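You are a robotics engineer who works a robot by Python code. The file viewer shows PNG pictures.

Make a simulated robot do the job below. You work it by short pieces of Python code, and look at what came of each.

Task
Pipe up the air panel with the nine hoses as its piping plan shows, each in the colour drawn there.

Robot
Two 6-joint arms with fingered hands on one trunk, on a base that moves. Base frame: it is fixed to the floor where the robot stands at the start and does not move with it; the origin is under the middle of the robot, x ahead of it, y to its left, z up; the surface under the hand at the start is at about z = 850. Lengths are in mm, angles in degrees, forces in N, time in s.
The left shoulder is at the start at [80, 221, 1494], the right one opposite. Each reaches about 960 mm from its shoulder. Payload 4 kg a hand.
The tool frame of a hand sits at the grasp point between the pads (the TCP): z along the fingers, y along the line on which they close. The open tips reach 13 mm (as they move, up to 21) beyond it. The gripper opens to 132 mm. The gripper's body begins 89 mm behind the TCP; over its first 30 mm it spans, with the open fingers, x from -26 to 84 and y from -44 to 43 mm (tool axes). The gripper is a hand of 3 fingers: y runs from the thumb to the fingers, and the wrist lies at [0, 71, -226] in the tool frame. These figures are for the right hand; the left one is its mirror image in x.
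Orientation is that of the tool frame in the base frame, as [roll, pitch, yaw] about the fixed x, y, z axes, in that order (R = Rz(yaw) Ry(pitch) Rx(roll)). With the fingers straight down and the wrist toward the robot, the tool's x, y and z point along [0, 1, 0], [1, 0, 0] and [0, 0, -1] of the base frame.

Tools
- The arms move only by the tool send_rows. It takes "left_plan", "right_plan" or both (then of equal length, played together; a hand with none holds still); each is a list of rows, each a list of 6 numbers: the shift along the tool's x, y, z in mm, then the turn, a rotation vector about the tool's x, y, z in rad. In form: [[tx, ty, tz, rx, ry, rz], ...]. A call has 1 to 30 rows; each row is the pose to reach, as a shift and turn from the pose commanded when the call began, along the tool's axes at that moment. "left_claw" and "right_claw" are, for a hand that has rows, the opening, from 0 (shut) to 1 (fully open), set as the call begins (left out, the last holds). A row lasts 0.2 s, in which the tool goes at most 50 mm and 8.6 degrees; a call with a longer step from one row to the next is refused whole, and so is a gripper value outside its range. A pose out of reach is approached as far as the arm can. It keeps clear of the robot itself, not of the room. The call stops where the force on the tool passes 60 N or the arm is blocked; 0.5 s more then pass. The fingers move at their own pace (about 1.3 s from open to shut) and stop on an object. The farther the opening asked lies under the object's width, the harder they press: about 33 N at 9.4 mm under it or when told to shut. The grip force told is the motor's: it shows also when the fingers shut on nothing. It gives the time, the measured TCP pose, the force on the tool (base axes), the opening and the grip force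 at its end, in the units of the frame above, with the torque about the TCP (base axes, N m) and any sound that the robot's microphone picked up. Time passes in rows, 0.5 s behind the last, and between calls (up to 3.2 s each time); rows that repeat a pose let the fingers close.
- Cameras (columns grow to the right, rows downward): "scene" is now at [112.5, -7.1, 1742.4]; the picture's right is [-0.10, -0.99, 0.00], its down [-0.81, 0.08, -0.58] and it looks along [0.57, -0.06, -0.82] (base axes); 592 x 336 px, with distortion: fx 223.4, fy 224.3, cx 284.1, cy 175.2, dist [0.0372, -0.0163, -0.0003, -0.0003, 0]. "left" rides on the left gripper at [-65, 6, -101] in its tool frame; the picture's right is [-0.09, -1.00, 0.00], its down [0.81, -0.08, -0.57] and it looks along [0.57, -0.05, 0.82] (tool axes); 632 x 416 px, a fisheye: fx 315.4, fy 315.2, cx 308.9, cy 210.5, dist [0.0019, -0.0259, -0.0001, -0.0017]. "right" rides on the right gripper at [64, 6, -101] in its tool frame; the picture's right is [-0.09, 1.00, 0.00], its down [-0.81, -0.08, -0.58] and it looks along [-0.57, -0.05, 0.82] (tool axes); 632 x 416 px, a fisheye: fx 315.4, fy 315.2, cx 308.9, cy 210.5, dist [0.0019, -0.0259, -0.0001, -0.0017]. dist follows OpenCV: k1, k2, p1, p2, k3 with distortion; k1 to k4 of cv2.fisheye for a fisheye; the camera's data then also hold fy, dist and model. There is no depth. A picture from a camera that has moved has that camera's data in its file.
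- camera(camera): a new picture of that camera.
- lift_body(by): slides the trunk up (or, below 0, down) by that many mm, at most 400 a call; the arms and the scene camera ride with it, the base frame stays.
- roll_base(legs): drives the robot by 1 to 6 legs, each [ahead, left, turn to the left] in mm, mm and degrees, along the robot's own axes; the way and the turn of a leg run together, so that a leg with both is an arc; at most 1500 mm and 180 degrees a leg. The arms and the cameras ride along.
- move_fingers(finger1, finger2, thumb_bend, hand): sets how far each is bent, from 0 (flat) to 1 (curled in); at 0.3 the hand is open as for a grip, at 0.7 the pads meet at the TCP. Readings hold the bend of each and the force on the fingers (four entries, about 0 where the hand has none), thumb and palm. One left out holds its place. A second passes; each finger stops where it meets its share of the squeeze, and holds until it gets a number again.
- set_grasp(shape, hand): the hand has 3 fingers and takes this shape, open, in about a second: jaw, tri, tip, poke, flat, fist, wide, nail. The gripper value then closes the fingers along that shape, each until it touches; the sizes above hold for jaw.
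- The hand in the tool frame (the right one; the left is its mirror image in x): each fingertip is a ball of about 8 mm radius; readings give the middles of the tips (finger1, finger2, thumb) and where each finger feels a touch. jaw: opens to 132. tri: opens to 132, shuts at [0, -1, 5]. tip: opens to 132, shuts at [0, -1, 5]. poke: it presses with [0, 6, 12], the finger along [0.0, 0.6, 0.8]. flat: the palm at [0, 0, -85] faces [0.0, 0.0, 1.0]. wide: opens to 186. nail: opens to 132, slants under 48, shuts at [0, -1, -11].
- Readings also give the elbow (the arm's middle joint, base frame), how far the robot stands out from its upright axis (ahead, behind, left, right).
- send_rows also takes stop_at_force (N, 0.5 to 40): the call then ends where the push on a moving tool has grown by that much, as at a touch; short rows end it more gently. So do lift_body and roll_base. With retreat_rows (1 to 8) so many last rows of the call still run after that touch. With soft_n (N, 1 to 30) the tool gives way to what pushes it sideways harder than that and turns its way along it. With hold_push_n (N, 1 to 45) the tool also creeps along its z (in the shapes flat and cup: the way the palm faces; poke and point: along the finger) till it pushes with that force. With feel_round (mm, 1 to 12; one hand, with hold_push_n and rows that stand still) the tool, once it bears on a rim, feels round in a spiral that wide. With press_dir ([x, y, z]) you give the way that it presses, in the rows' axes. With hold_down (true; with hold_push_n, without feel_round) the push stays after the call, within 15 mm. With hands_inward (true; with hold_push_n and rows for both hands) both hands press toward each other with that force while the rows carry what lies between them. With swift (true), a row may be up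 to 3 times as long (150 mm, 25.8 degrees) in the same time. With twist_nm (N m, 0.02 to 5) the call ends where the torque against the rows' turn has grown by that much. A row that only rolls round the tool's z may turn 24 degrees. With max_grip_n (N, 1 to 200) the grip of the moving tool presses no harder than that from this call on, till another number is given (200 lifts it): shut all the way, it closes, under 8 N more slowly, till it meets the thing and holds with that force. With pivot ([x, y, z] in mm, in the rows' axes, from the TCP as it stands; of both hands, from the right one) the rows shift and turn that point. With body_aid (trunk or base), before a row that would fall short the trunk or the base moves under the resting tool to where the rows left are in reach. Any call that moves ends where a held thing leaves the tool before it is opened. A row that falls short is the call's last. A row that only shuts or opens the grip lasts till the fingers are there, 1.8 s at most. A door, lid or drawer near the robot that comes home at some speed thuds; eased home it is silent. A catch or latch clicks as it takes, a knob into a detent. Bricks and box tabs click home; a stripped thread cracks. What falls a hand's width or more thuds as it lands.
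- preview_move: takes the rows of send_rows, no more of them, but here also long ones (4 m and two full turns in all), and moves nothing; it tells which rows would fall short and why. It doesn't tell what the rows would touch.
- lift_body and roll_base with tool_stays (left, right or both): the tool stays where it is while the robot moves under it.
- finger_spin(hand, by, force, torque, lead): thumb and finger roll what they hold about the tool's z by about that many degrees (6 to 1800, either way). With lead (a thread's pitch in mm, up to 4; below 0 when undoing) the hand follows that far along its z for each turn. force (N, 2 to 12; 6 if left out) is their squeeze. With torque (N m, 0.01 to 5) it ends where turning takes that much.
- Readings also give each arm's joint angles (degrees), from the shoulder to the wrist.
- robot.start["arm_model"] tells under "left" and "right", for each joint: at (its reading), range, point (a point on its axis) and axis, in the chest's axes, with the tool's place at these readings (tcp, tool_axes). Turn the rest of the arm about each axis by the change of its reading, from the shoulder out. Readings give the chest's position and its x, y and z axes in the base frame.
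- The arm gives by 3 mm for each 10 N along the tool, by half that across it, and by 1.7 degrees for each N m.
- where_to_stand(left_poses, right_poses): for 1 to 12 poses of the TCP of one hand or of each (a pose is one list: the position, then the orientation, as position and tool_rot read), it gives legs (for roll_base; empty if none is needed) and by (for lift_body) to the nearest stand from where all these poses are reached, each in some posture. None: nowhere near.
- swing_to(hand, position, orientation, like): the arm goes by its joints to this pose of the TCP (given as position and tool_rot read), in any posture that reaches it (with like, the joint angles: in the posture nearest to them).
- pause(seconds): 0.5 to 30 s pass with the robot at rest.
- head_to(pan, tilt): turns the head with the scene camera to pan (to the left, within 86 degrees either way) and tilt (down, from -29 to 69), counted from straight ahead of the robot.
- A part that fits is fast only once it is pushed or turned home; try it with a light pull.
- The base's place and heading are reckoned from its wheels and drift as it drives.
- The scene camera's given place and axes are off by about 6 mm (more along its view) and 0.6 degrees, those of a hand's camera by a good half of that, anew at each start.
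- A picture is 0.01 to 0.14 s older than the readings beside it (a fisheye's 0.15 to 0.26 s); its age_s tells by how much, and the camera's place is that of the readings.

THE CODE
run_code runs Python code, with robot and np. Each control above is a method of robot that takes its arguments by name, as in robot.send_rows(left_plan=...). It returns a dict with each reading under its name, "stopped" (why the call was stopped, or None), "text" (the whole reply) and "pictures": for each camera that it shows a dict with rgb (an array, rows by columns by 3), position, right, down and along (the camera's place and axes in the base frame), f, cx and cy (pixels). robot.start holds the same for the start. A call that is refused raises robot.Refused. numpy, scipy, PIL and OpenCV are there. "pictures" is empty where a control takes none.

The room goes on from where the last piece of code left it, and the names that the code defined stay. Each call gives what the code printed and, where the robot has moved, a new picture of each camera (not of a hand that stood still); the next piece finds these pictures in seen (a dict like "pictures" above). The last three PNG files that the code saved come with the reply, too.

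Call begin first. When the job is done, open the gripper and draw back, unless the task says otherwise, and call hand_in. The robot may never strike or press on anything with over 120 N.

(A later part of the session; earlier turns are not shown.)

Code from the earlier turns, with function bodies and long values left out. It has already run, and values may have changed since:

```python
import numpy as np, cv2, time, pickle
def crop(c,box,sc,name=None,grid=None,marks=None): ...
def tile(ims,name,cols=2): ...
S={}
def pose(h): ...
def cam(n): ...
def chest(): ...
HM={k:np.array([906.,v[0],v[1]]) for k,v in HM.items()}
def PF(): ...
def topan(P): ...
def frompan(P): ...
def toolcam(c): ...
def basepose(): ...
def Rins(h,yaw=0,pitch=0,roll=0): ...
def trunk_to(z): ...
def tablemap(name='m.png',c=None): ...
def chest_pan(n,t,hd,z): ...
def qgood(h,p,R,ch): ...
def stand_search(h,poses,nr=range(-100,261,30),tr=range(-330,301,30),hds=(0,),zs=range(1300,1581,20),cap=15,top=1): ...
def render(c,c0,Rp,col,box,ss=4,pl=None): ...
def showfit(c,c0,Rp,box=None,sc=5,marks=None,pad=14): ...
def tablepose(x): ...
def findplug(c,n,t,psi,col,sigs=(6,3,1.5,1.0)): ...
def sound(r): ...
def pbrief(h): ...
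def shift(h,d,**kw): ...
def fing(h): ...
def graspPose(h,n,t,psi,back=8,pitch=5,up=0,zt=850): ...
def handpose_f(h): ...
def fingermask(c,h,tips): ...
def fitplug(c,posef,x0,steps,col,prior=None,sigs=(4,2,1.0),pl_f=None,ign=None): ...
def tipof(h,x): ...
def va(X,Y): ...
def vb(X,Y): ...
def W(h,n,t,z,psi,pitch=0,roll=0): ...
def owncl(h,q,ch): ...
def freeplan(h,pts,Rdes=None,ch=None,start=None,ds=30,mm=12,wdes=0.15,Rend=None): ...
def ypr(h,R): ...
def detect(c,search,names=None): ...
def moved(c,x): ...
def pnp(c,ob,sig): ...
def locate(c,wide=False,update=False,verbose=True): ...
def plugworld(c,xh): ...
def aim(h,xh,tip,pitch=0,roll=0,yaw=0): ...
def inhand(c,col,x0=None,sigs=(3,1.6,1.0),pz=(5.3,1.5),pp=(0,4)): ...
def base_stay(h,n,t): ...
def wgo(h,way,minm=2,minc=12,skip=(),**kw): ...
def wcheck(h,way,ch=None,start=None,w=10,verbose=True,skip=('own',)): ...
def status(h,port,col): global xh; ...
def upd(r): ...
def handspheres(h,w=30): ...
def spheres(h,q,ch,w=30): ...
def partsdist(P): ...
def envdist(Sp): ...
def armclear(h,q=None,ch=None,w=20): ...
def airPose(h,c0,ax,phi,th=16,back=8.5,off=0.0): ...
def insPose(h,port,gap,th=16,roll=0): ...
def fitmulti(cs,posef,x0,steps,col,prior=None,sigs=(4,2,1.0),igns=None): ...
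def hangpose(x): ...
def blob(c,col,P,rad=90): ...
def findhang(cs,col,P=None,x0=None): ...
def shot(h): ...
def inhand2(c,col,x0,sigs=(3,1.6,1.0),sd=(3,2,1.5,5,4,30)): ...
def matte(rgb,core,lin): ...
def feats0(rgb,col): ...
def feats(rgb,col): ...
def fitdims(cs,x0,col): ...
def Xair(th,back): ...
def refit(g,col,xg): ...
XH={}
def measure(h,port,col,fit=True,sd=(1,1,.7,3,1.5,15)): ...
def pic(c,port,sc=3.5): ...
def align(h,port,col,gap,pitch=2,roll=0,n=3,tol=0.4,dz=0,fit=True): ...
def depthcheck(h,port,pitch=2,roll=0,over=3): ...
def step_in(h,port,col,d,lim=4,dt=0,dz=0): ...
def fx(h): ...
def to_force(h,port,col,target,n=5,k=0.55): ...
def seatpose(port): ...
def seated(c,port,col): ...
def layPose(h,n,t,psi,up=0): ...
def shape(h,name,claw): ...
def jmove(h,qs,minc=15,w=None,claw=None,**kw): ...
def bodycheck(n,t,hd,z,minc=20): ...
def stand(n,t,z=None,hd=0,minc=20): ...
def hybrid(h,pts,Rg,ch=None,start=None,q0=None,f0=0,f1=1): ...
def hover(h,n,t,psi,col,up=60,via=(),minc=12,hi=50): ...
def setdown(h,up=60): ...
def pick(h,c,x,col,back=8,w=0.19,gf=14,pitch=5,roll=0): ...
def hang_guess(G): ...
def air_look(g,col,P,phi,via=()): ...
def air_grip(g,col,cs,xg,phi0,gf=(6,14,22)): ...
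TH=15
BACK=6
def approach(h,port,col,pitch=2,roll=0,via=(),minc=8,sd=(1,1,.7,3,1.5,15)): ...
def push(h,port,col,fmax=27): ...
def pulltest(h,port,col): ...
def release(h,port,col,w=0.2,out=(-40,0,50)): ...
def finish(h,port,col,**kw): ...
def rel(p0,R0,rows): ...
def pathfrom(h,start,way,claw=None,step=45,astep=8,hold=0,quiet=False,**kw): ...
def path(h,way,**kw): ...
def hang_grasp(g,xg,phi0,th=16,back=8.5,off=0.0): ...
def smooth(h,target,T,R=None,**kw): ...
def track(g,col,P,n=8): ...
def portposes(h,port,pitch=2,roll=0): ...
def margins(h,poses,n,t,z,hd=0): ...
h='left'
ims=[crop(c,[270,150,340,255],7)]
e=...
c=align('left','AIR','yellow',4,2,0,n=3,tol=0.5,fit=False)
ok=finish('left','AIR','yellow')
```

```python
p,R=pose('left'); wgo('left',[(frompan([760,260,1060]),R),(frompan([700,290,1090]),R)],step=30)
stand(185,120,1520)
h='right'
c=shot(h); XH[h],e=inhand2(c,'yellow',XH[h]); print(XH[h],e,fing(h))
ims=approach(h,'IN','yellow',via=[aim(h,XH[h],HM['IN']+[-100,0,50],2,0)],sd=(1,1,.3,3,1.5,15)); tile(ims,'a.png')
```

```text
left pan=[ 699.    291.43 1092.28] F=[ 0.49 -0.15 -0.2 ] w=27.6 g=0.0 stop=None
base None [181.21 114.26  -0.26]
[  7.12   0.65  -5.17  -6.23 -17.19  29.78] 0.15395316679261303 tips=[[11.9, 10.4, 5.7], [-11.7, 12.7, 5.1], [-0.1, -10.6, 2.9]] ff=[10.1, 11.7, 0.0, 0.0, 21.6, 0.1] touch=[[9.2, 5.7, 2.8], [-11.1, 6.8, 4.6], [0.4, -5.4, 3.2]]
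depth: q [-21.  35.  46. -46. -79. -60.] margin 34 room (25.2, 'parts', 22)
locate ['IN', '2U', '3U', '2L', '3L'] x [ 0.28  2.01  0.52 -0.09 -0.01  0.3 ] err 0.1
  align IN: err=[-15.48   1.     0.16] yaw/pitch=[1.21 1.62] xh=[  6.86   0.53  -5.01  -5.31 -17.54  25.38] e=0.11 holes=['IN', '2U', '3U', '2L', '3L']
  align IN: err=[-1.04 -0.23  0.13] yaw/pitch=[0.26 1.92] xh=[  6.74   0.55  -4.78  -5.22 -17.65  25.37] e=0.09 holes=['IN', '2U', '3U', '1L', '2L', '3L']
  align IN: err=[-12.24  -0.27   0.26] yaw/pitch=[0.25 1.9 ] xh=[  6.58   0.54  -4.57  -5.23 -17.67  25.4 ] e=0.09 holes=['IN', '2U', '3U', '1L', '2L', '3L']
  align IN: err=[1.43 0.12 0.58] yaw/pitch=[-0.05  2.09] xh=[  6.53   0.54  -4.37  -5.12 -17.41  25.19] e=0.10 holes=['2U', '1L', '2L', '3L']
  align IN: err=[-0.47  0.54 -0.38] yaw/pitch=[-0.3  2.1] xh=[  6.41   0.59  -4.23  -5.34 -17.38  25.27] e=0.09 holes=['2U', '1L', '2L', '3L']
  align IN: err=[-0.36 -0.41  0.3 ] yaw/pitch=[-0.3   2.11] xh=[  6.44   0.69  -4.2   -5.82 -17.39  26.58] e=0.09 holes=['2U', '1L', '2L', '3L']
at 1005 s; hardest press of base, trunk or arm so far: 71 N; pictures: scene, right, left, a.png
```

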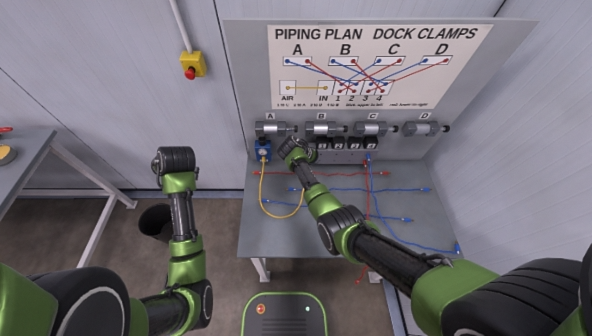

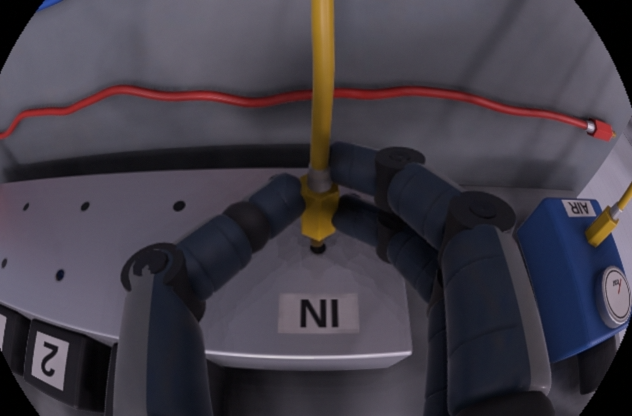

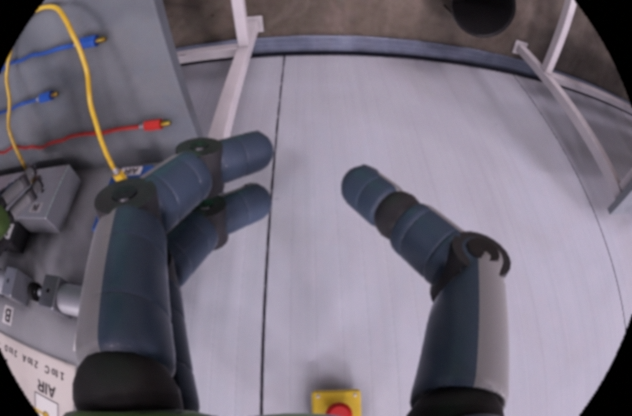

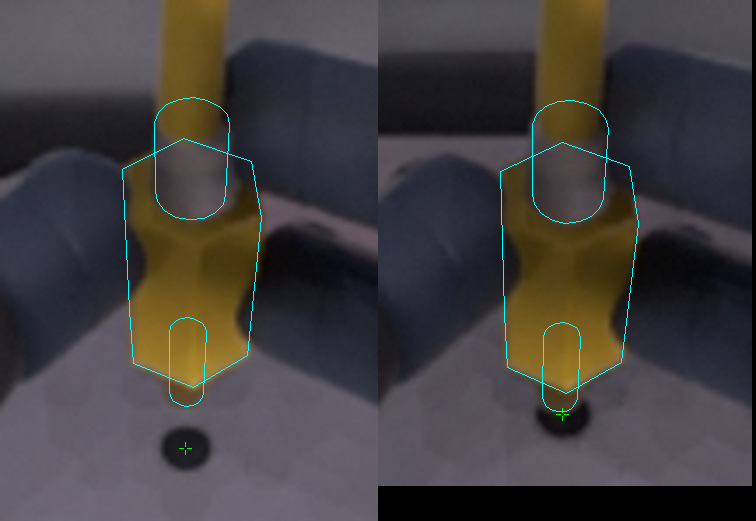

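```python
c=shot('right'); x,e=inhand2(c,'yellow',[7.1,.6,-5.3,-5.4,-17.4,25.3],sd=(3,2,.05,5,4,30)); print(x,e); XH['right']=x
c=align('right','IN','yellow',4,2,0,n=1,tol=0.6,fit=False)
ok=finish('right','IN','yellow'); print(ok)
```

```text
[  7.23   0.64  -5.3   -5.91 -16.96  26.27] 0.09102151052483791
  align IN: err=[-0.28 -0.43 -0.29] yaw/pitch=[-0.38  2.53] xh=[  7.23   0.64  -5.3   -5.91 -16.96  26.27] e=0.00 holes=['2U', '1L', '2L', '3L']
  tip=[-0.15  0.21 -0.41] F=[-0.31 -0.07 -0.9 ] g=21.9 ff=[10.0, 11.7, 0.0, 0.1, 21.5, 0.0] 
  tip=[ 2.38 -0.05 -0.17] F=[-1.45  0.55 -0.9 ] g=21.6 ff=[10.0, 12.1, 0.0, 0.1, 21.5, 0.0] 
  tip=[ 4.03 -0.52 -0.34] F=[-3.96  0.61 -0.5 ] g=22.1 ff=[10.3, 12.3, 0.1, 0.0, 21.5, 0.1] 
  tip=[ 7.63 -0.14 -0.39] F=[-5.52  0.06  0.8 ] g=22.4 ff=[10.9, 12.0, 0.1, 0.0, 22.1, 0.0] 
  tip=[ 9.13 -0.38 -0.49] F=[-10.99   0.62   1.1 ] g=22.2 ff=[12.1, 12.4, 0.0, 0.1, 22.5, 0.1] 
  tip=[ 9.64 -0.13 -0.93] F=[-18.11  -0.15   4.3 ] g=21.8 ff=[13.4, 12.4, 0.0, 0.0, 24.2, 0.0] 
  >> heard: snap
  tip=[12.64 -0.13 -0.27] F=[-18.1    0.95   3.9 ] g=21.6 ff=[14.2, 12.6, 0.0, 0.0, 23.6, 0.0] 
  tip=[14.4  -0.29  0.04] F=[-6.87  0.6   0.9 ] g=22.2 ff=[11.7, 12.4, 0.0, 0.1, 22.7, 0.1] 
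  tip=[14.   -0.44  0.44] F=[ 5.14 -0.83  0.5 ] g=21.4 ff=[9.4, 11.8, 0.0, 0.1, 22.0, 0.0] 
pull 5.1 depth 14.0 held
  tip=[13.98 -0.4   0.48] F=[ 2.11 -0.02 -1.  ] g=21.7 ff=[10.0, 11.8, 0.0, 0.0, 21.6, 0.1] 
seat IN (array([-0.07, 23.75]), 0.16089433877428627)
True
at 1026 s; hardest press of base, trunk or arm so far: 71 N; pictures: scene, right, a.png
```

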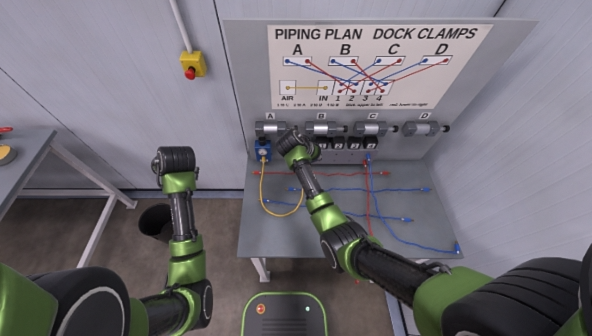

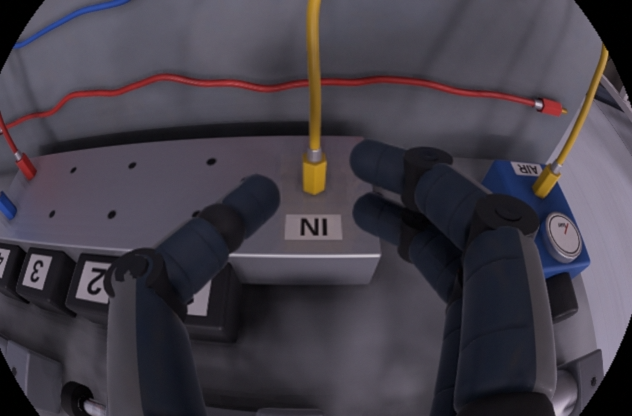

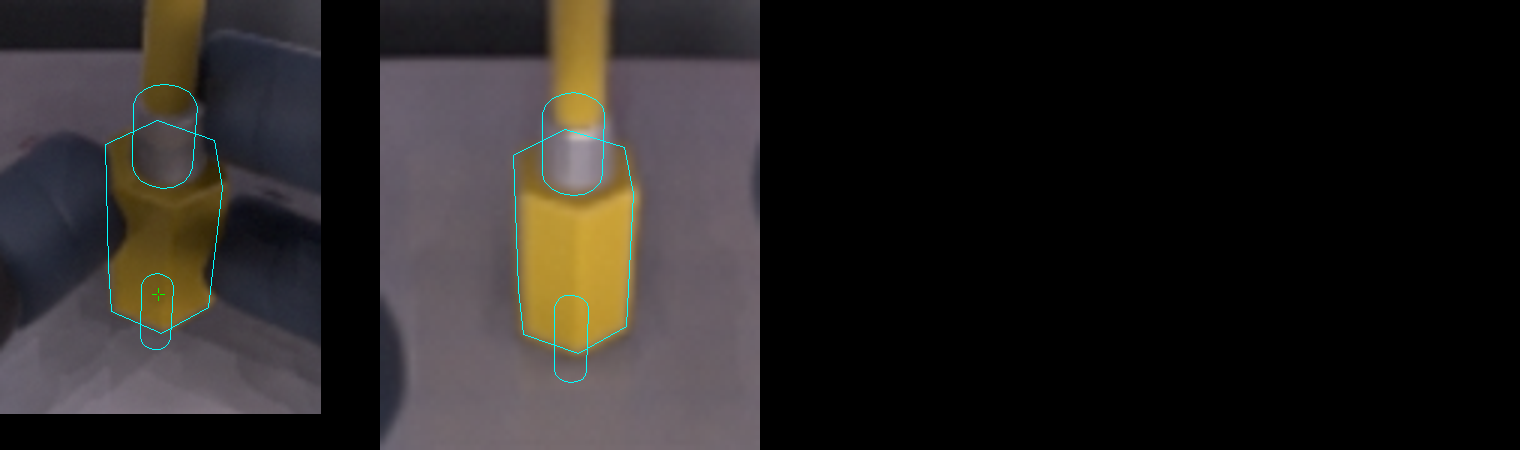

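```python
p,R=pose('right'); wgo('right',[(frompan([770,-20,1060]),R)],step=30)
upd(robot.head_to(pan=0,tilt=58))
XN=np.array([4.5,0,5.3,0,0,10.]); XJ=Xair(TH,BACK)
def pposes(h,xh,port,pitch=2,roll=0): return [aim(h,xh,HM[port]+d,pitch,roll) for d in ([16,0,0],[-30,0,0],[-70,0,30])]
for h,xh,nm in(('left',XN,'nail'),('right',XN,'nail'),('left',XJ,'jaw'),('right',XJ,'jaw')):
    for port in('DR','DL','CR','AR'):
        r=stand_search(h,pposes(h,xh,port),nr=range(105,226,20),tr=range(-280,401,40),zs=range(1440,1581,20),cap=20)
        print(h,nm,port,[x[1:] for x in r])
```

```text
right pan=[ 774.67  -22.3  1061.38] F=[ 0.27 -0.33 -0.2 ] w=27.6 g=0.1 stop=None
left nail DR []
left nail DL []
left nail CR []
left nail AR [(185, -280, 0, 1580, np.float64(20.5))]
right nail DR [(185, 120, 0, 1480, np.float64(22.4))]
right nail DL [(185, 120, 0, 1520, np.float64(20.8))]
right nail CR [(165, 120, 0, 1580, np.float64(20.0))]
right nail AR [(145, 400, 0, 1580, np.float64(13.4))]
left jaw DR []
left jaw DL []
left jaw CR [(145, -280, 0, 1580, np.float64(8.4))]
left jaw AR [(105, -80, 0, 1580, np.float64(19.8))]
right jaw DR [(185, 120, 0, 1520, np.float64(34.3))]
right jaw DL [(185, 120, 0, 1520, np.float64(27.3))]
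right jaw CR [(185, 120, 0, 1540, np.float64(21.6))]
right jaw AR [(105, 360, 0, 1580, np.float64(20.7))]
at 1029 s; hardest press of base, trunk or arm so far: 71 N; pictures: scene, right
```

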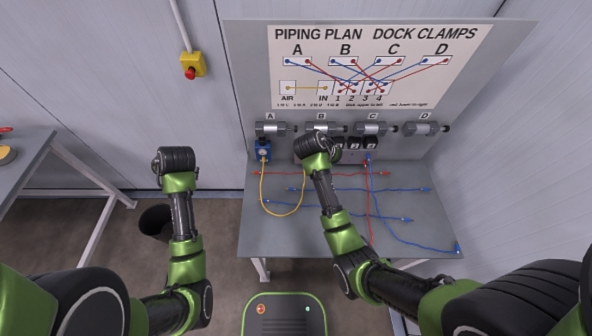

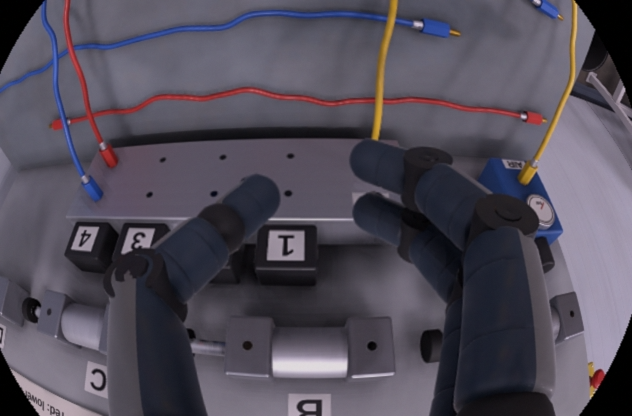

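```python
src='''
def GPose(h,x,rev=False,back=4,pitch=3,up=0):
    if rev: return graspPose(h,x[0],x[1],x[2]+180,back=-back,pitch=-pitch,up=up)
    return graspPose(h,x[0],x[1],x[2],back=back,pitch=pitch,up=up)
def hover2(h,x,col,rev=False,up=60,via=(),minc=12,hi=50):
    shape(h,'nail',0.2)
    p,R=GPose(h,x,rev,up=up)
    wgo(h,hybrid(h,list(via)+[topan(p)+[0,0,hi],topan(p)],R,f1=0.9),claw=0.2,minc=minc,quiet=True,hold=1)
    pathfrom(h,pose(h),[(p,R)],hold=3,step=25,quiet=True)
    c=shot(h); x,e=findplug(c,*x,col); print('plug',x,round(e,3))
    return c,x,e
def pick2(h,c,x,col,rev=False,back=4,w=0.19,gf=14,pitch=3):
    GP=lambda x,up: GPose(h,x,rev,back,pitch,up)
    pathfrom(h,(c['tp'],c['tR']),[GP(x,22)],claw=w,step=15,hold=3,quiet=True)
    c=shot(h); x2,e=findplug(c,*x,col,sigs=(3,1.5,1.0)); print('plug',x2,round(e,3)); assert np.abs(x2-x).max()<6 and e<0.2
    p,R=GP(x2,7)
    q,m=qgood(h,p-PF()@[4,0,5],R,chest()); cl=armclear(h,q); assert m>1 and cl[0]>5,(m,cl)
    pathfrom(h,(c['tp'],c['tR']),[(p,R)],hold=2,step=8,quiet=True)
    shift(h,[0,0,-12],step=1.5,stop_at_force=2.5,quiet=True); z=topan(pose(h)[0])[2]; print('touch z',round(z,1),S[h+'_touch'])
    assert z<851.5,'stands on something'
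    upd(robot.send_rows(**{h+'_plan':[[0]*6]*8,h+'_claw':0.0},max_grip_n=5,hold_push_n=3)); print(' shut',fing(h))
    r=shift(h,[0,0,14],step=3.5,hold=1,quiet=True); assert not r['stopped'],r['stopped']; print(' lifted',fing(h))
    for f in(9,gf): upd(robot.send_rows(**{h+'_plan':[[0]*6]*6,h+'_claw':0.0},max_grip_n=f))
    print(pbrief(h),fing(h))
    c=shot(h); XH[h],e=inhand2(c,col,[-back if rev else back,0,5.3,180 if rev else 0,0,10]); print('in hand',XH[h],round(e,3))
    return showfit(toolcam(c),*handpose_f(h)(XH[h]),sc=3.5)
'''
open('lib28.py','w').write(src); exec(src)
x=np.array([871,-361,-90.])
for h,rev in(('right',True),('left',False)):
    ps=[GPose(h,x,rev,up=u) for u in(0,60,110)]+[GPose(h,[800,-480,-90],rev,up=100)]
    r=stand_search(h,ps,nr=range(105,226,20),tr=range(-280,201,40),zs=range(1380,1581,20),cap=20,top=3); print(h,[a[1:] for a in r])
    if r: print(margins(h,ps,r[0][1],r[0][2],r[0][4]))
c=tablemap()
```

```text
right [(185, 120, 0, 1460, np.float64(20.6)), (205, 120, 0, 1480, np.float64(21.8)), (225, 120, 0, 1520, np.float64(20.2))]
[(28, 31.3), (23, 10.3), (21, -9.3), (35, 59.2)]
left [(225, -160, 0, 1380, np.float64(20.0)), (225, -200, 0, 1420, np.float64(22.9)), (225, -200, 0, 1400, np.float64(29.6))]
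[(23, 3.6), (38, 10.2), (34, -9.5), (26, 59.2)]
at 1029 s; hardest press of base, trunk or arm so far: 71 N; pictures: m.png
```

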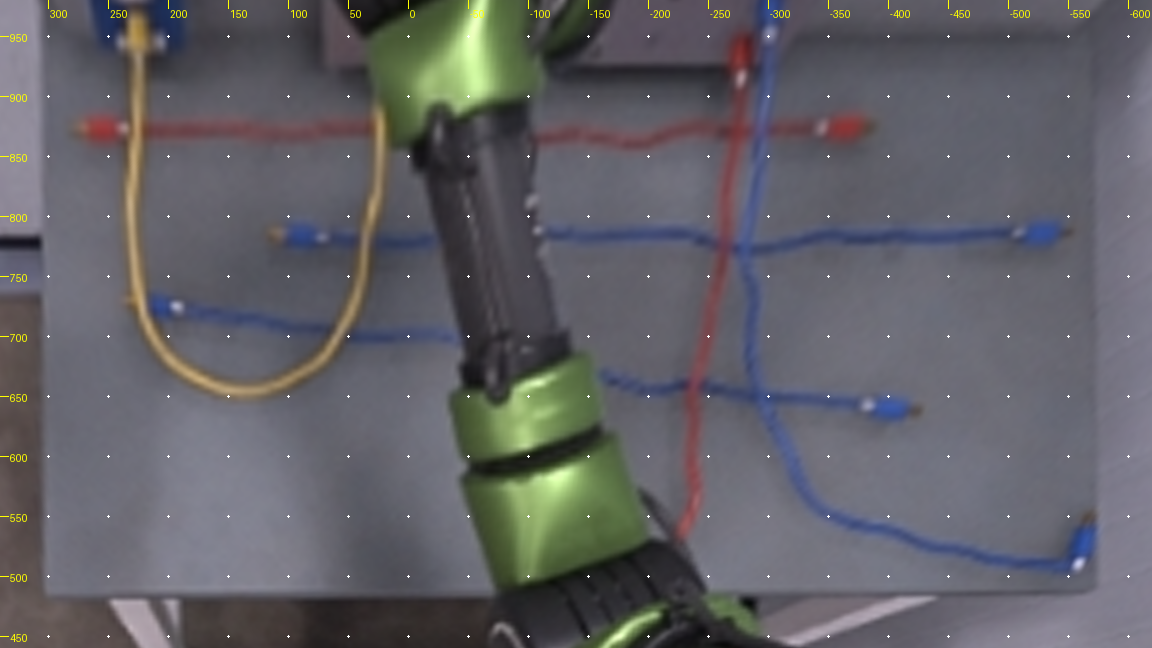

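```python
src='''
def hover2(h,x,col,rev=False,up=60,via=(),minc=12,pre=(0,0,50),f1=0.9):
    shape(h,'nail',0.2)
    p,R=GPose(h,x,rev,up=up)
    wgo(h,hybrid(h,list(via)+[topan(p)+pre],R,f1=f1)+[(p,R)],claw=0.2,minc=minc,quiet=True,hold=3,step=30)
    c=shot(h); x,e=findplug(c,*x,col); print('plug',x,round(e,3))
    return c,x,e
'''
open('lib29.py','w').write(src); exec(src)
trunk_to(1470)
c,x,e=hover2('right',[871,-361,-90],'red',rev=True,up=42,via=[(740,-150,1030),(750,-360,1010)],pre=(-55,0,30))
showfit(c,*tablepose(x),sc=4).save('a.png')
```

```text
plug [ 870.84 -357.87  -90.05] 0.131
at 1047 s; hardest press of base, trunk or arm so far: 71 N; pictures: scene, right, left, a.png
```

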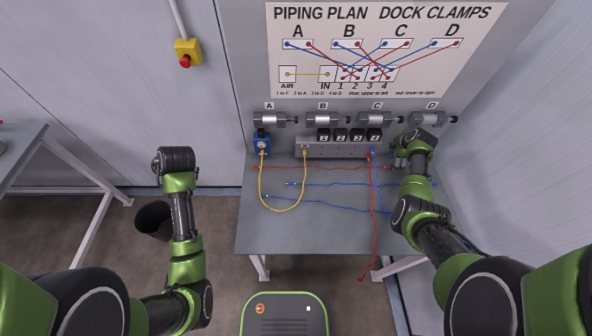

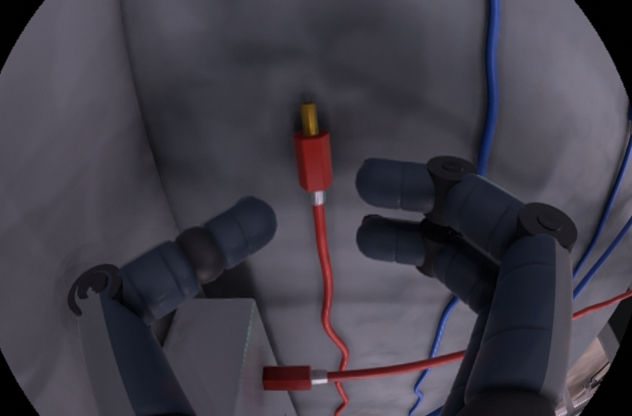

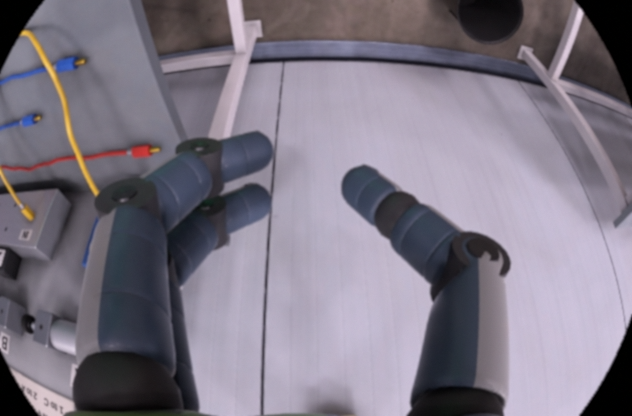

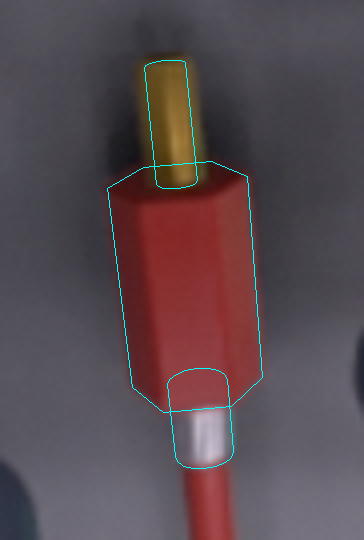

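```python
im=pick2('right',c,x,'red',rev=True); im.save('a.png')
```

```text
plug [ 870.92 -358.99  -89.97] 0.133
touch z 848.8 [None, None, [-5.2, -19.9, -1.0]]
 shut tips=[[12.3, 11.8, -10.7], [-12.1, 14.2, -11.0], [0.1, -13.5, -11.5]] ff=[3.3, 3.4, 0.0, 0.1, 6.1, 0.0] touch=[[11.7, 7.9, -9.1], [-9.4, 7.4, -8.2], [-1.2, -7.9, -7.7]]
 lifted tips=[[11.4, 12.0, -12.0], [-12.2, 13.1, -10.9], [0.6, -13.1, -12.7]] ff=[1.1, 1.3, 0.0, 0.0, 2.1, 0.0] touch=[[9.4, 6.8, -6.1], [-7.0, 7.3, -5.6], [0.1, -6.3, -8.6]]
right pan=[ 872.3  -356.31  862.38] F=[-0.39  0.14 -0.7 ] w=6.8 g=13.9 stop=None tips=[[11.5, 12.0, -10.7], [-12.6, 12.0, -10.5], [0.0, -11.2, -13.8]] ff=[5.6, 6.7, 0.0, 0.0, 11.6, 0.0] touch=[[7.9, 6.1, -3.8], [-7.1, 7.1, -4.2], [0.6, -6.4, -9.4]]
in hand [ -6.53  -0.28   7.52 183.88  -0.7    7.9 ] 0.177
at 1058 s; hardest press of base, trunk or arm so far: 71 N; pictures: scene, right, a.png
```

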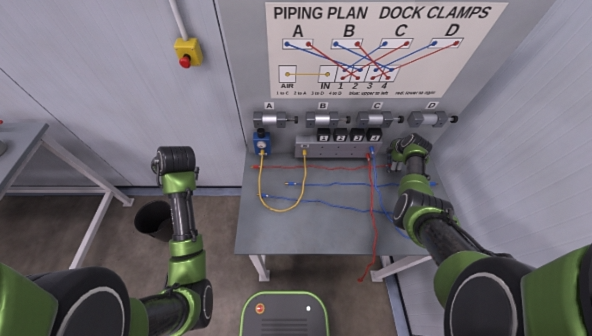

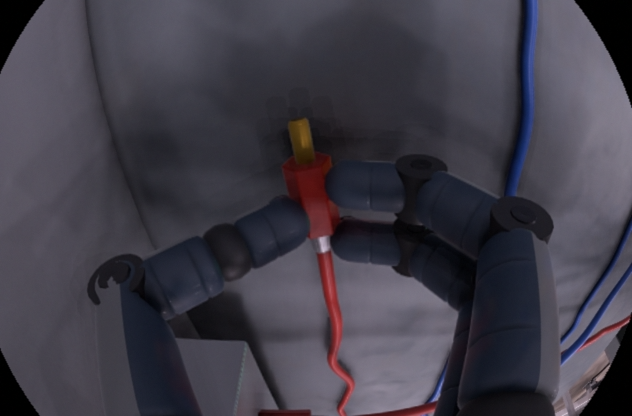

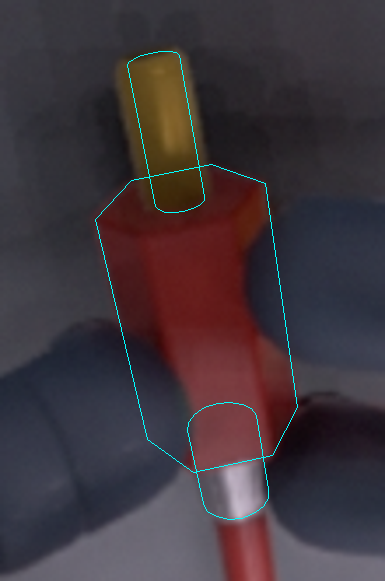

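```python
p,R=pose('right'); wgo('right',[(frompan([850,-400,880]),R),(frompan([800,-490,900]),R),(frompan([760,-490,1000]),R)],step=15)
def Rhi(h,phi,th): return airPose(h,[0,0,0],[0,0,-1],phi,th)[1]
for phi in(0,20,35,50):
    for th in(0,20,40):
        print(phi,th,[ (lambda q,m:(None if q is None else np.round(q),round(m)))(*qgood('right',frompan(P),Rhi('right',phi,th),chest_pan(181,114,0,1580))) for P in([740,-420,1400],[730,-300,1560],[730,80,1560])])
```

```text
right pan=[ 759.41 -488.68 1000.78] F=[-0.11  0.92 -0.2 ] w=6.4 g=14.1 stop=None
0 0 [(array([ 56.,  19., 106.,  94., -95.,  34.]), 20), (array([ 47.,  25., 132.,  88., -89.,  68.]), 15), (array([-25.,  18., 148.,  15., -77.,  86.]), -1)]
0 20 [(array([  55.,   26.,  109.,   84., -105.,   57.]), 10), (array([  46.,   38.,  130.,   85., -104.,   91.]), 11), (array([ -24.,   35.,  145.,   18., -105.,  103.]), 2)]
0 40 [(array([  51.,   36.,  106.,   77., -118.,   75.]), -3), (array([  42.,   51.,  122.,   85., -119.,  109.]), -4), (array([ -21.,   49.,  136.,   27., -123.,  121.]), -8)]
20 0 [(array([  57.,   30.,   87.,  104., -114.,   30.]), 1), (array([  50.,   32.,  117.,  108., -100.,   61.]), 15), (array([ -9.,  19., 146.,  52., -81.,  78.]), 1)]
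20 20 [(array([  56.,   36.,   92.,   95., -121.,   48.]), -6), (array([  48.,   43.,  116.,  104., -111.,   81.]), 4), (array([  -9.,   35.,  142.,   52., -104.,  101.]), 5)]
20 40 [(array([  52.,   43.,   91.,   86., -131.,   63.]), -16), (array([  44.,   54.,  110.,  102., -124.,   99.]), -9), (array([ -11.,   49.,  132.,   58., -120.,  120.]), -5)]
35 0 [(array([  56.,   40.,   71.,  107., -128.,   26.]), -13), (array([  49.,   38.,  104.,  119., -110.,   58.]), 5), (array([  0.,  23., 139.,  76., -85.,  72.]), 8)]
35 20 [(array([  55.,   44.,   76.,   98., -133.,   41.]), -18), (array([  48.,   48.,  103.,  114., -120.,   76.]), -5), (array([  -1.,   37.,  136.,   74., -103.,   96.]), 11)]
35 40 [(array([  51.,   49.,   78.,   88., -141.,   53.]), -26), (array([  44.,   57.,   99.,  111., -131.,   92.]), -16), (array([  -5.,   50.,  127.,   76., -119.,  114.]), -4)]
50 0 [(array([  54.,   51.,   50.,  104., -143.,   18.]), -28), (array([  47.,   45.,   90.,  128., -121.,   56.]), -6), (array([  5.,  27., 129.,  94., -92.,  66.]), 18)]
50 20 [(array([  53.,   53.,   58.,   95., -146.,   29.]), -31), (array([  46.,   53.,   90.,  123., -130.,   72.]), -15), (array([   3.,   40.,  126.,   91., -106.,   88.]), 9)]
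50 40 [(array([  49.,   56.,   64.,   83., -151.,   38.]), -36), (array([  42.,   61.,   88.,  119., -140.,   87.]), -25), (array([  -1.,   51.,  119.,   91., -120.,  107.]), -5)]
at 1062 s; hardest press of base, trunk or arm so far: 71 N; pictures: scene, right
```

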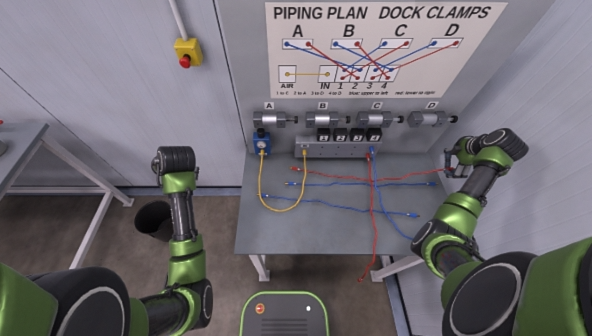

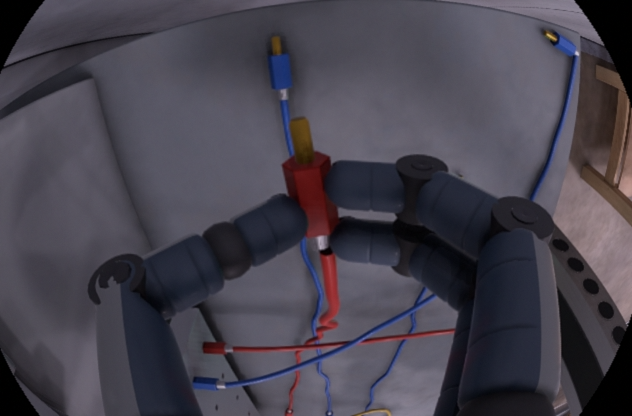

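```python
bodycheck(*basepose(),1585); trunk_to(1585)
w=hybrid('right',[(770,-470,1250),(760,-440,1400)],Rhi('right',0,10)); wcheck('right',w); wgo('right',w,step=18,astep=5,hold=2)
c=cam('scene'); crop(c,[280,90,520,300],4,'a.png')
```

```text
margin (15.3, array([ 760., -440., 1400.]), array([  56.,   25.,  102.,   88., -100.,   43.])) clear (88, 'rwall', 23, array([ 759., -489., 1122.])) jump 3
right pan=[ 762.6  -439.95 1400.38] F=[ 0.12 -0.82 -0.1 ] w=6.8 g=13.6 stop=None
at 1071 s; hardest press of base, trunk or arm so far: 71 N; pictures: scene, right, left, a.png
```

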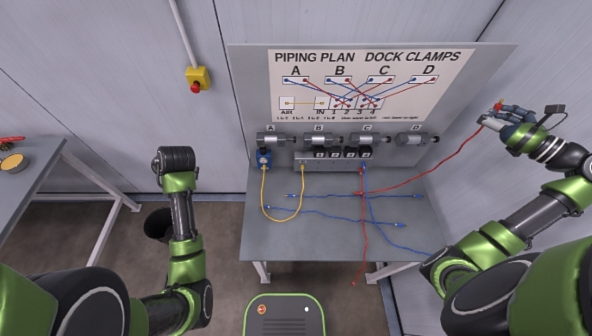

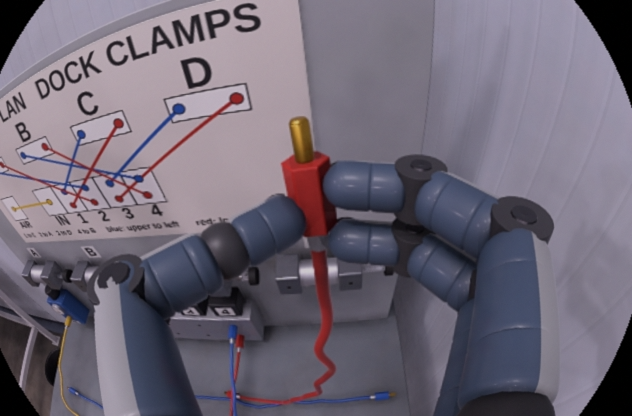

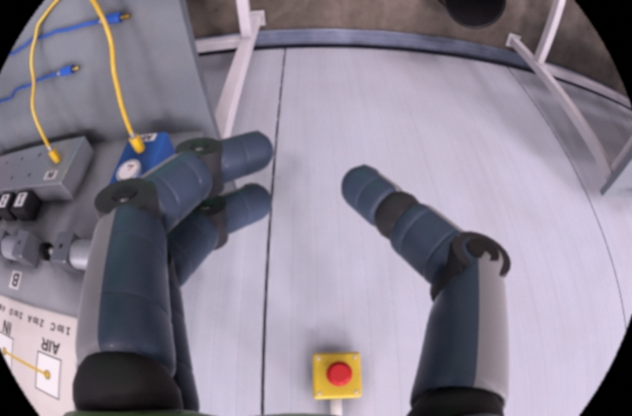

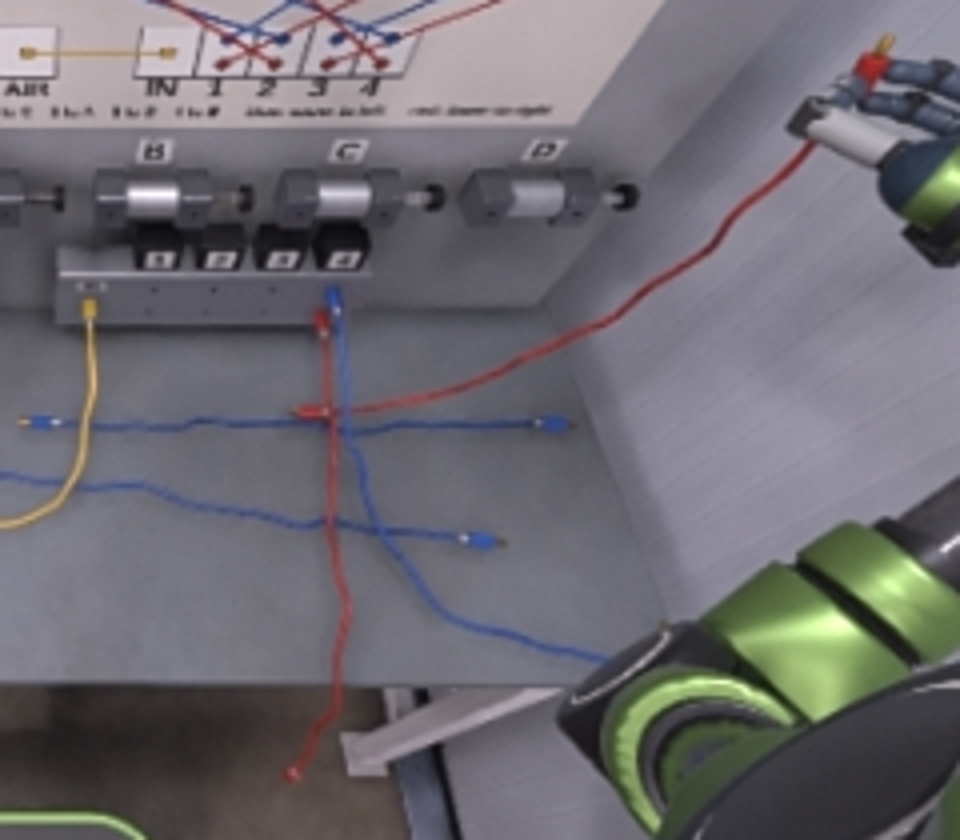

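```python
w=hybrid('right',[(775,-470,1440),(775,-460,1490)],Rhi('right',0,8)); wcheck('right',w); wgo('right',w,step=8,astep=5,hold=4)
c=cam('scene'); crop(c,[280,90,520,300],4,'a.png')
```

```text
margin (15.4, array([ 769., -455., 1420.]), array([  56.,   29.,  100.,   89., -100.,   45.])) clear (58, 'rwall', 30, array([ 775., -470., 1440.])) jump 2
right pan=[ 773.76 -459.49 1489.98] F=[-0.07  0.31  0.7 ] w=6.8 g=13.9 stop=None
at 1076 s; hardest press of base, trunk or arm so far: 71 N; pictures: scene, right, a.png
```

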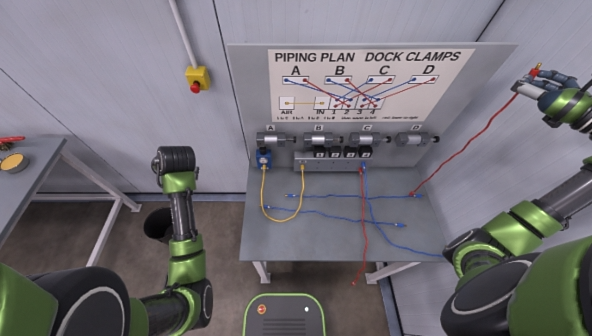

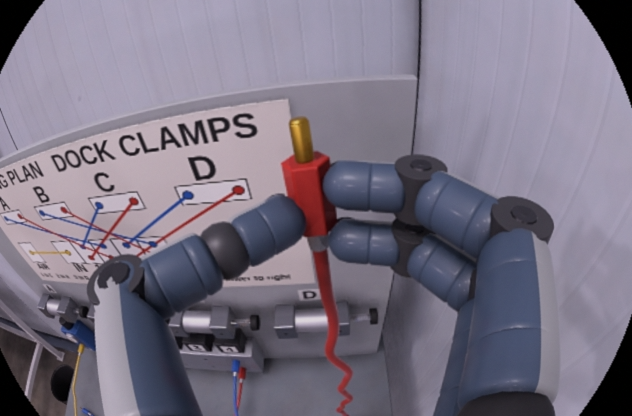

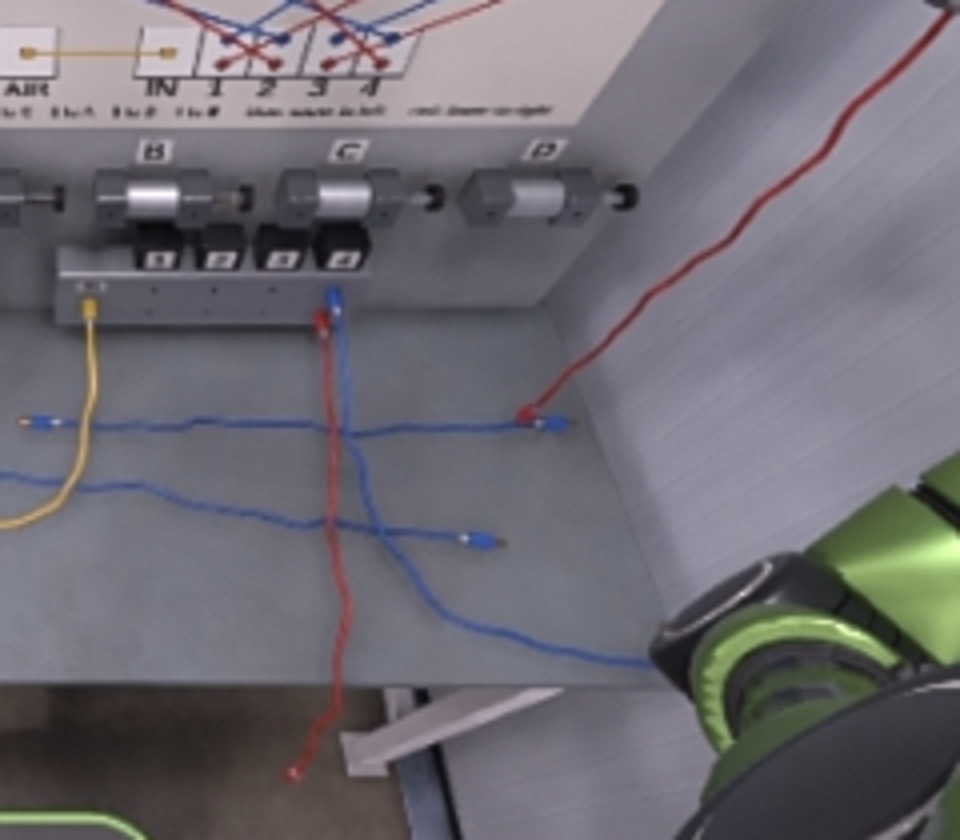

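```python
w=hybrid('right',[(770,-400,1610),(760,-150,1610),(720,80,1610)],Rhi('right',45,8)); wcheck('right',w); wgo('right',w,step=20,astep=5,hold=2)
stand(130,-65)
upd(robot.pause(seconds=20)); print(pbrief('right'),pbrief('left'))
```

```text
margin (11.1, array([ 740.,  -36., 1610.]), array([ 18.,  35., 136.,  89., -96.,  79.])) clear (73, 'rwall', 30, array([ 773., -453., 1503.])) jump 2
right pan=[ 716.95   82.43 1607.08] F=[-0.25 -0.48 -0.7 ] w=6.8 g=14.4 stop=None
base None [132.22 -55.63   0.24]
right pan=[ 667.61  -89.93 1606.18] F=[-0.02 -0.2  -0.7 ] w=6.8 g=14.3 stop=None left pan=[ 664.2   289.49 1155.68] F=[ 0.3  -0.03 -0.7 ] w=27.5 g=0.1 stop=None
at 1108 s; hardest press of base, trunk or arm so far: 71 N; pictures: scene, right, left
```

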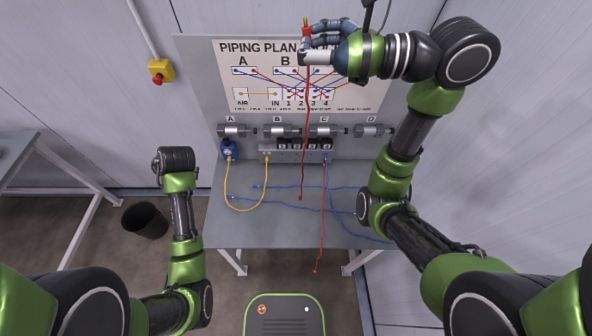

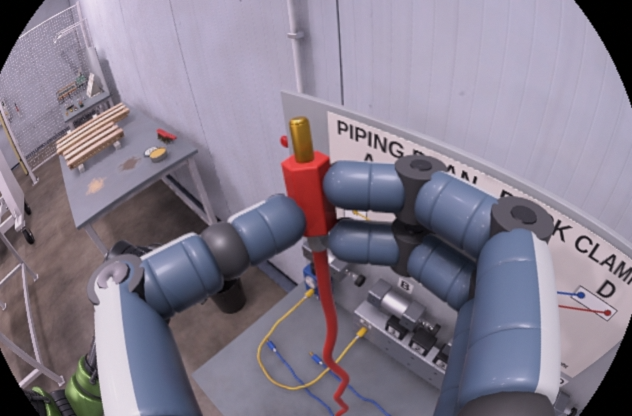

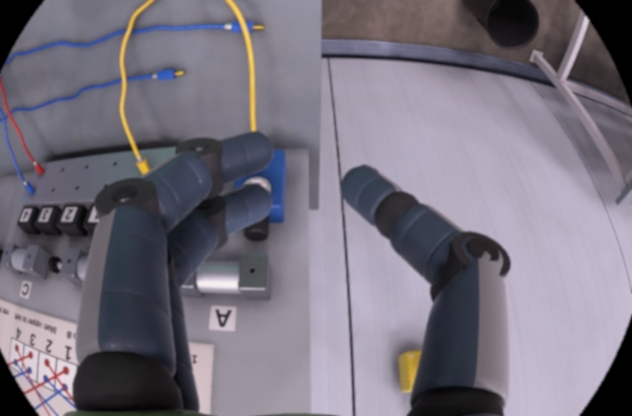

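```python
cs,xg,e=air_look('left','red',np.array([655,-100,990.]),-35,via=[(640,150,1100)])
```

```text
locate ['1U', '2U', '3U', '1L', '2L', '3L'] x [-1.83  1.06  0.21 -0.04 -0.03 -0.24] err 0.08
locate ['1U', '2U', '3U', '1L', '2L', '3L'] x [-0.97 -2.58 -0.37  0.01  0.06  0.13] err 0.1
hang [ 650.42 -101.79 1006.05   -1.25   -2.82   14.94] 0.119
at 1122 s; hardest press of base, trunk or arm so far: 71 N; pictures: scene, left, a.png
```

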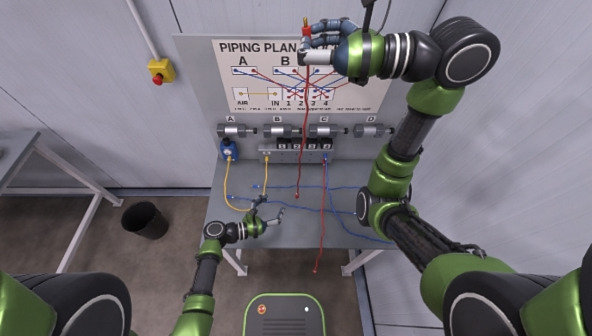

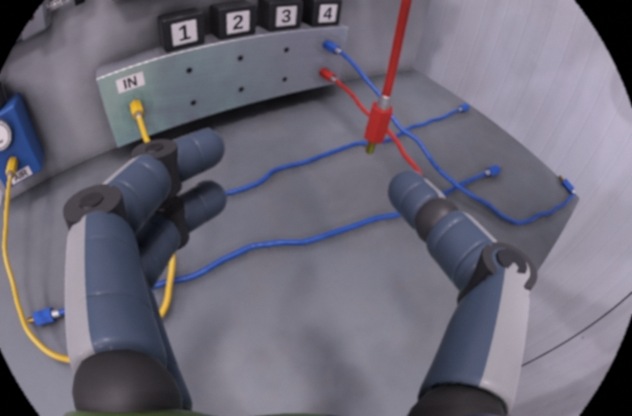

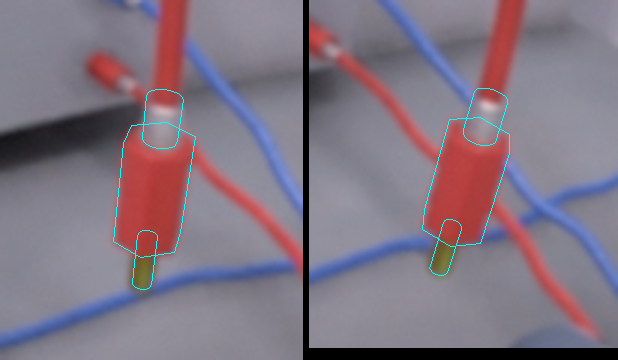

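```python
src='''
def centroid(c,col,P):
    F=feats(c['rgb'],col)[...,1 if col=='yellow' else 0]; b=blob(c,col,P); vv,uu=np.mgrid[:416,:632]
    w=F*(np.abs(uu-b[0])<22)*(np.abs(vv-b[1])<8); return (w*uu).sum()/w.sum()
def still(g,col,P,tol=0.8,tries=6):
    for k in range(tries):
        u=[]
        for i in range(4):
            u.append(centroid(shot(g),col,P))
            if i<3: upd(robot.pause(seconds=0.5))
        print('  swing px',round(np.ptp(u),1))
        if np.ptp(u)<tol: return True
        upd(robot.pause(seconds=15 if np.ptp(u)<4 else 30))
    return False
def air_look(g,col,P,phi,via=()):
    shape(g,'jaw',0.5)
    p,R=airPose(g,P+[0,0,5],[0,0,-1],phi,TH,BACK); p=p-90*R[:,2]
    wgo(g,hybrid(g,list(via)+[topan(p)],R),claw=0.5,hold=3,quiet=True)
    still(g,col,P)
    cs=[]
    for d in([0,0,0],[0,45,0]):
        if any(d): pathfrom(g,pose(g),[(p+R@np.array(d,float),R)],step=20,hold=3,quiet=True)
        c=shot(g); c2=locate(c,wide=True,update=not any(d)); cs.append(c2 or c)
    xg,e=findhang(cs,col,P); print('hang',xg,round(e,3))
    tile([showfit(c,*hangpose(xg),sc=3,pad=25) for c in cs],'a.png')
    return cs,xg,e
'''
open('lib30.py','w').write(src); exec(src)
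cs,xg,e=air_look('left','red',xg[:3],-35)
assert e<0.13
im=air_grip('left','red',cs,xg,-35); im.save('b.png')
```

```text
swing px 1.0
  swing px 0.0
locate ['1U', '2U', '3U', '1L', '2L', '3L'] x [-0.31 -2.28 -0.03 -0.01  0.01  0.2 ] err 0.11
locate ['1U', '2U', '3U', '1L', '2L', '3L'] x [ 0.34  0.58  0.18 -0.03 -0.04 -0.1 ] err 0.13
hang [ 655.48 -107.31 1001.13    1.35   -0.29   73.45] 0.085
phi -43 [-11.  -2.  74.  82. -70.  -5.] 45
margin (39.6, array([ 617.,  -71., 1022.]), array([ -7.,  -9.,  85.,  80., -75.,  -3.])) clear (157, 'table', 28, array([ 652., -104., 1008.])) jump 3
  [ 655.28 -106.84 1001.25    1.04   -0.8    76.17] 0.07
  [ 655.43 -106.6  1001.94    0.88   -0.71   76.17] 0.06 off [-1.01  0.08  0.16]
  [ 654.79 -106.49 1002.08    0.75   -0.81   75.88] 0.056 off [ 1.14 -0.14 -0.3 ]
  [ 654.89 -106.62 1002.15    0.66   -0.77   76.59] 0.055 off [ 0.03 -0.73 -0.39]
  grip 6 [  6.26  -1.3   -6.32   5.14 -14.41  33.96] 0.057
  grip 14 [  6.42  -1.62  -6.21   4.58 -14.46  34.02] 0.054
  grip 22 [  6.67  -2.03  -5.91   5.13 -14.52  34.88] 0.057
left pan=[ 651.95 -103.48 1008.58] F=[-0.91 -0.01 -0.6 ] w=8.2 g=22.0 stop=None tips=[[-11.9, 12.8, 5.1], [12.1, 14.1, 5.1], [-0.1, -10.4, 2.6]] ff=[9.7, 11.9, 0.0, 0.0, 22.8, 0.0] touch=[[-10.1, 7.7, 3.5], [10.0, 8.9, 5.0], [0.1, -4.4, 3.8]]
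at 1154 s; hardest press of base, trunk or arm so far: 71 N; pictures: scene, left, a.png, b.png
```

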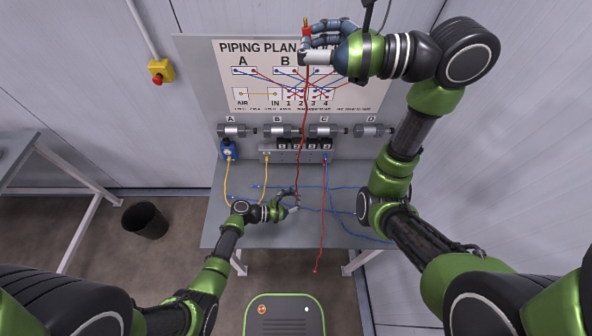

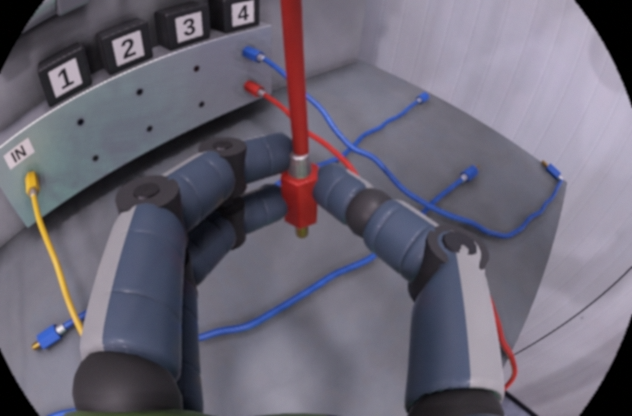

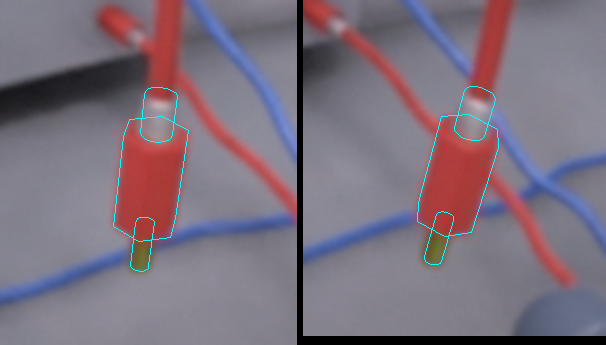

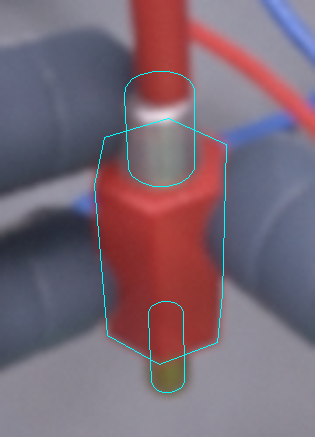

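```python
src='''
def relb(s,n,t,z):
    b=basepose(); return (b[0]+n-130,b[1]+s*t,z)
def Rtop(h): s=1 if h=='left' else -1; return Rins(h,-48*s,57,22*s)
def swap(G1,G2,rev):
    s=1 if G2=='left' else -1
    wgo(G2,hybrid(G2,[relb(s,660,60,1040),relb(s,690,200,1130)],Rins(G2,-15*s,20,0)),step=25,astep=6,minc=20,quiet=True)
    R1=Rins(G1,90*s,0) if rev else Rins(G1,-20*s,10)
    wgo(G1,hybrid(G1,[relb(s,690,-120,1480),relb(s,680,-170,1250),relb(s,650,-170,1080)],R1),step=25,astep=6,minc=20,quiet=True)
    wgo(G2,hybrid(G2,[relb(s,720,200,1300),relb(s,710,120,1480),relb(s,676,25,1590)],Rtop(G2)),step=25,astep=6,minc=20,quiet=True)
    print(pbrief(G1),pbrief(G2))
'''
open('lib31.py','w').write(src); exec(src)
swap('right','left',True)
```

```text
Traceback (most recent call last):
  File "code143", line 14, in <module>
    swap('right','left',True)
    ~~~~^^^^^^^^^^^^^^^^^^^^^
AssertionError: ('goal', array([  -8.03,    0.2 ,  112.54,   -5.5 ,  -72.73, -172.14]), np.float64(-0.13837138029595053))
at 1163 s; hardest press of base, trunk or arm so far: 71 N; pictures: scene, left
```

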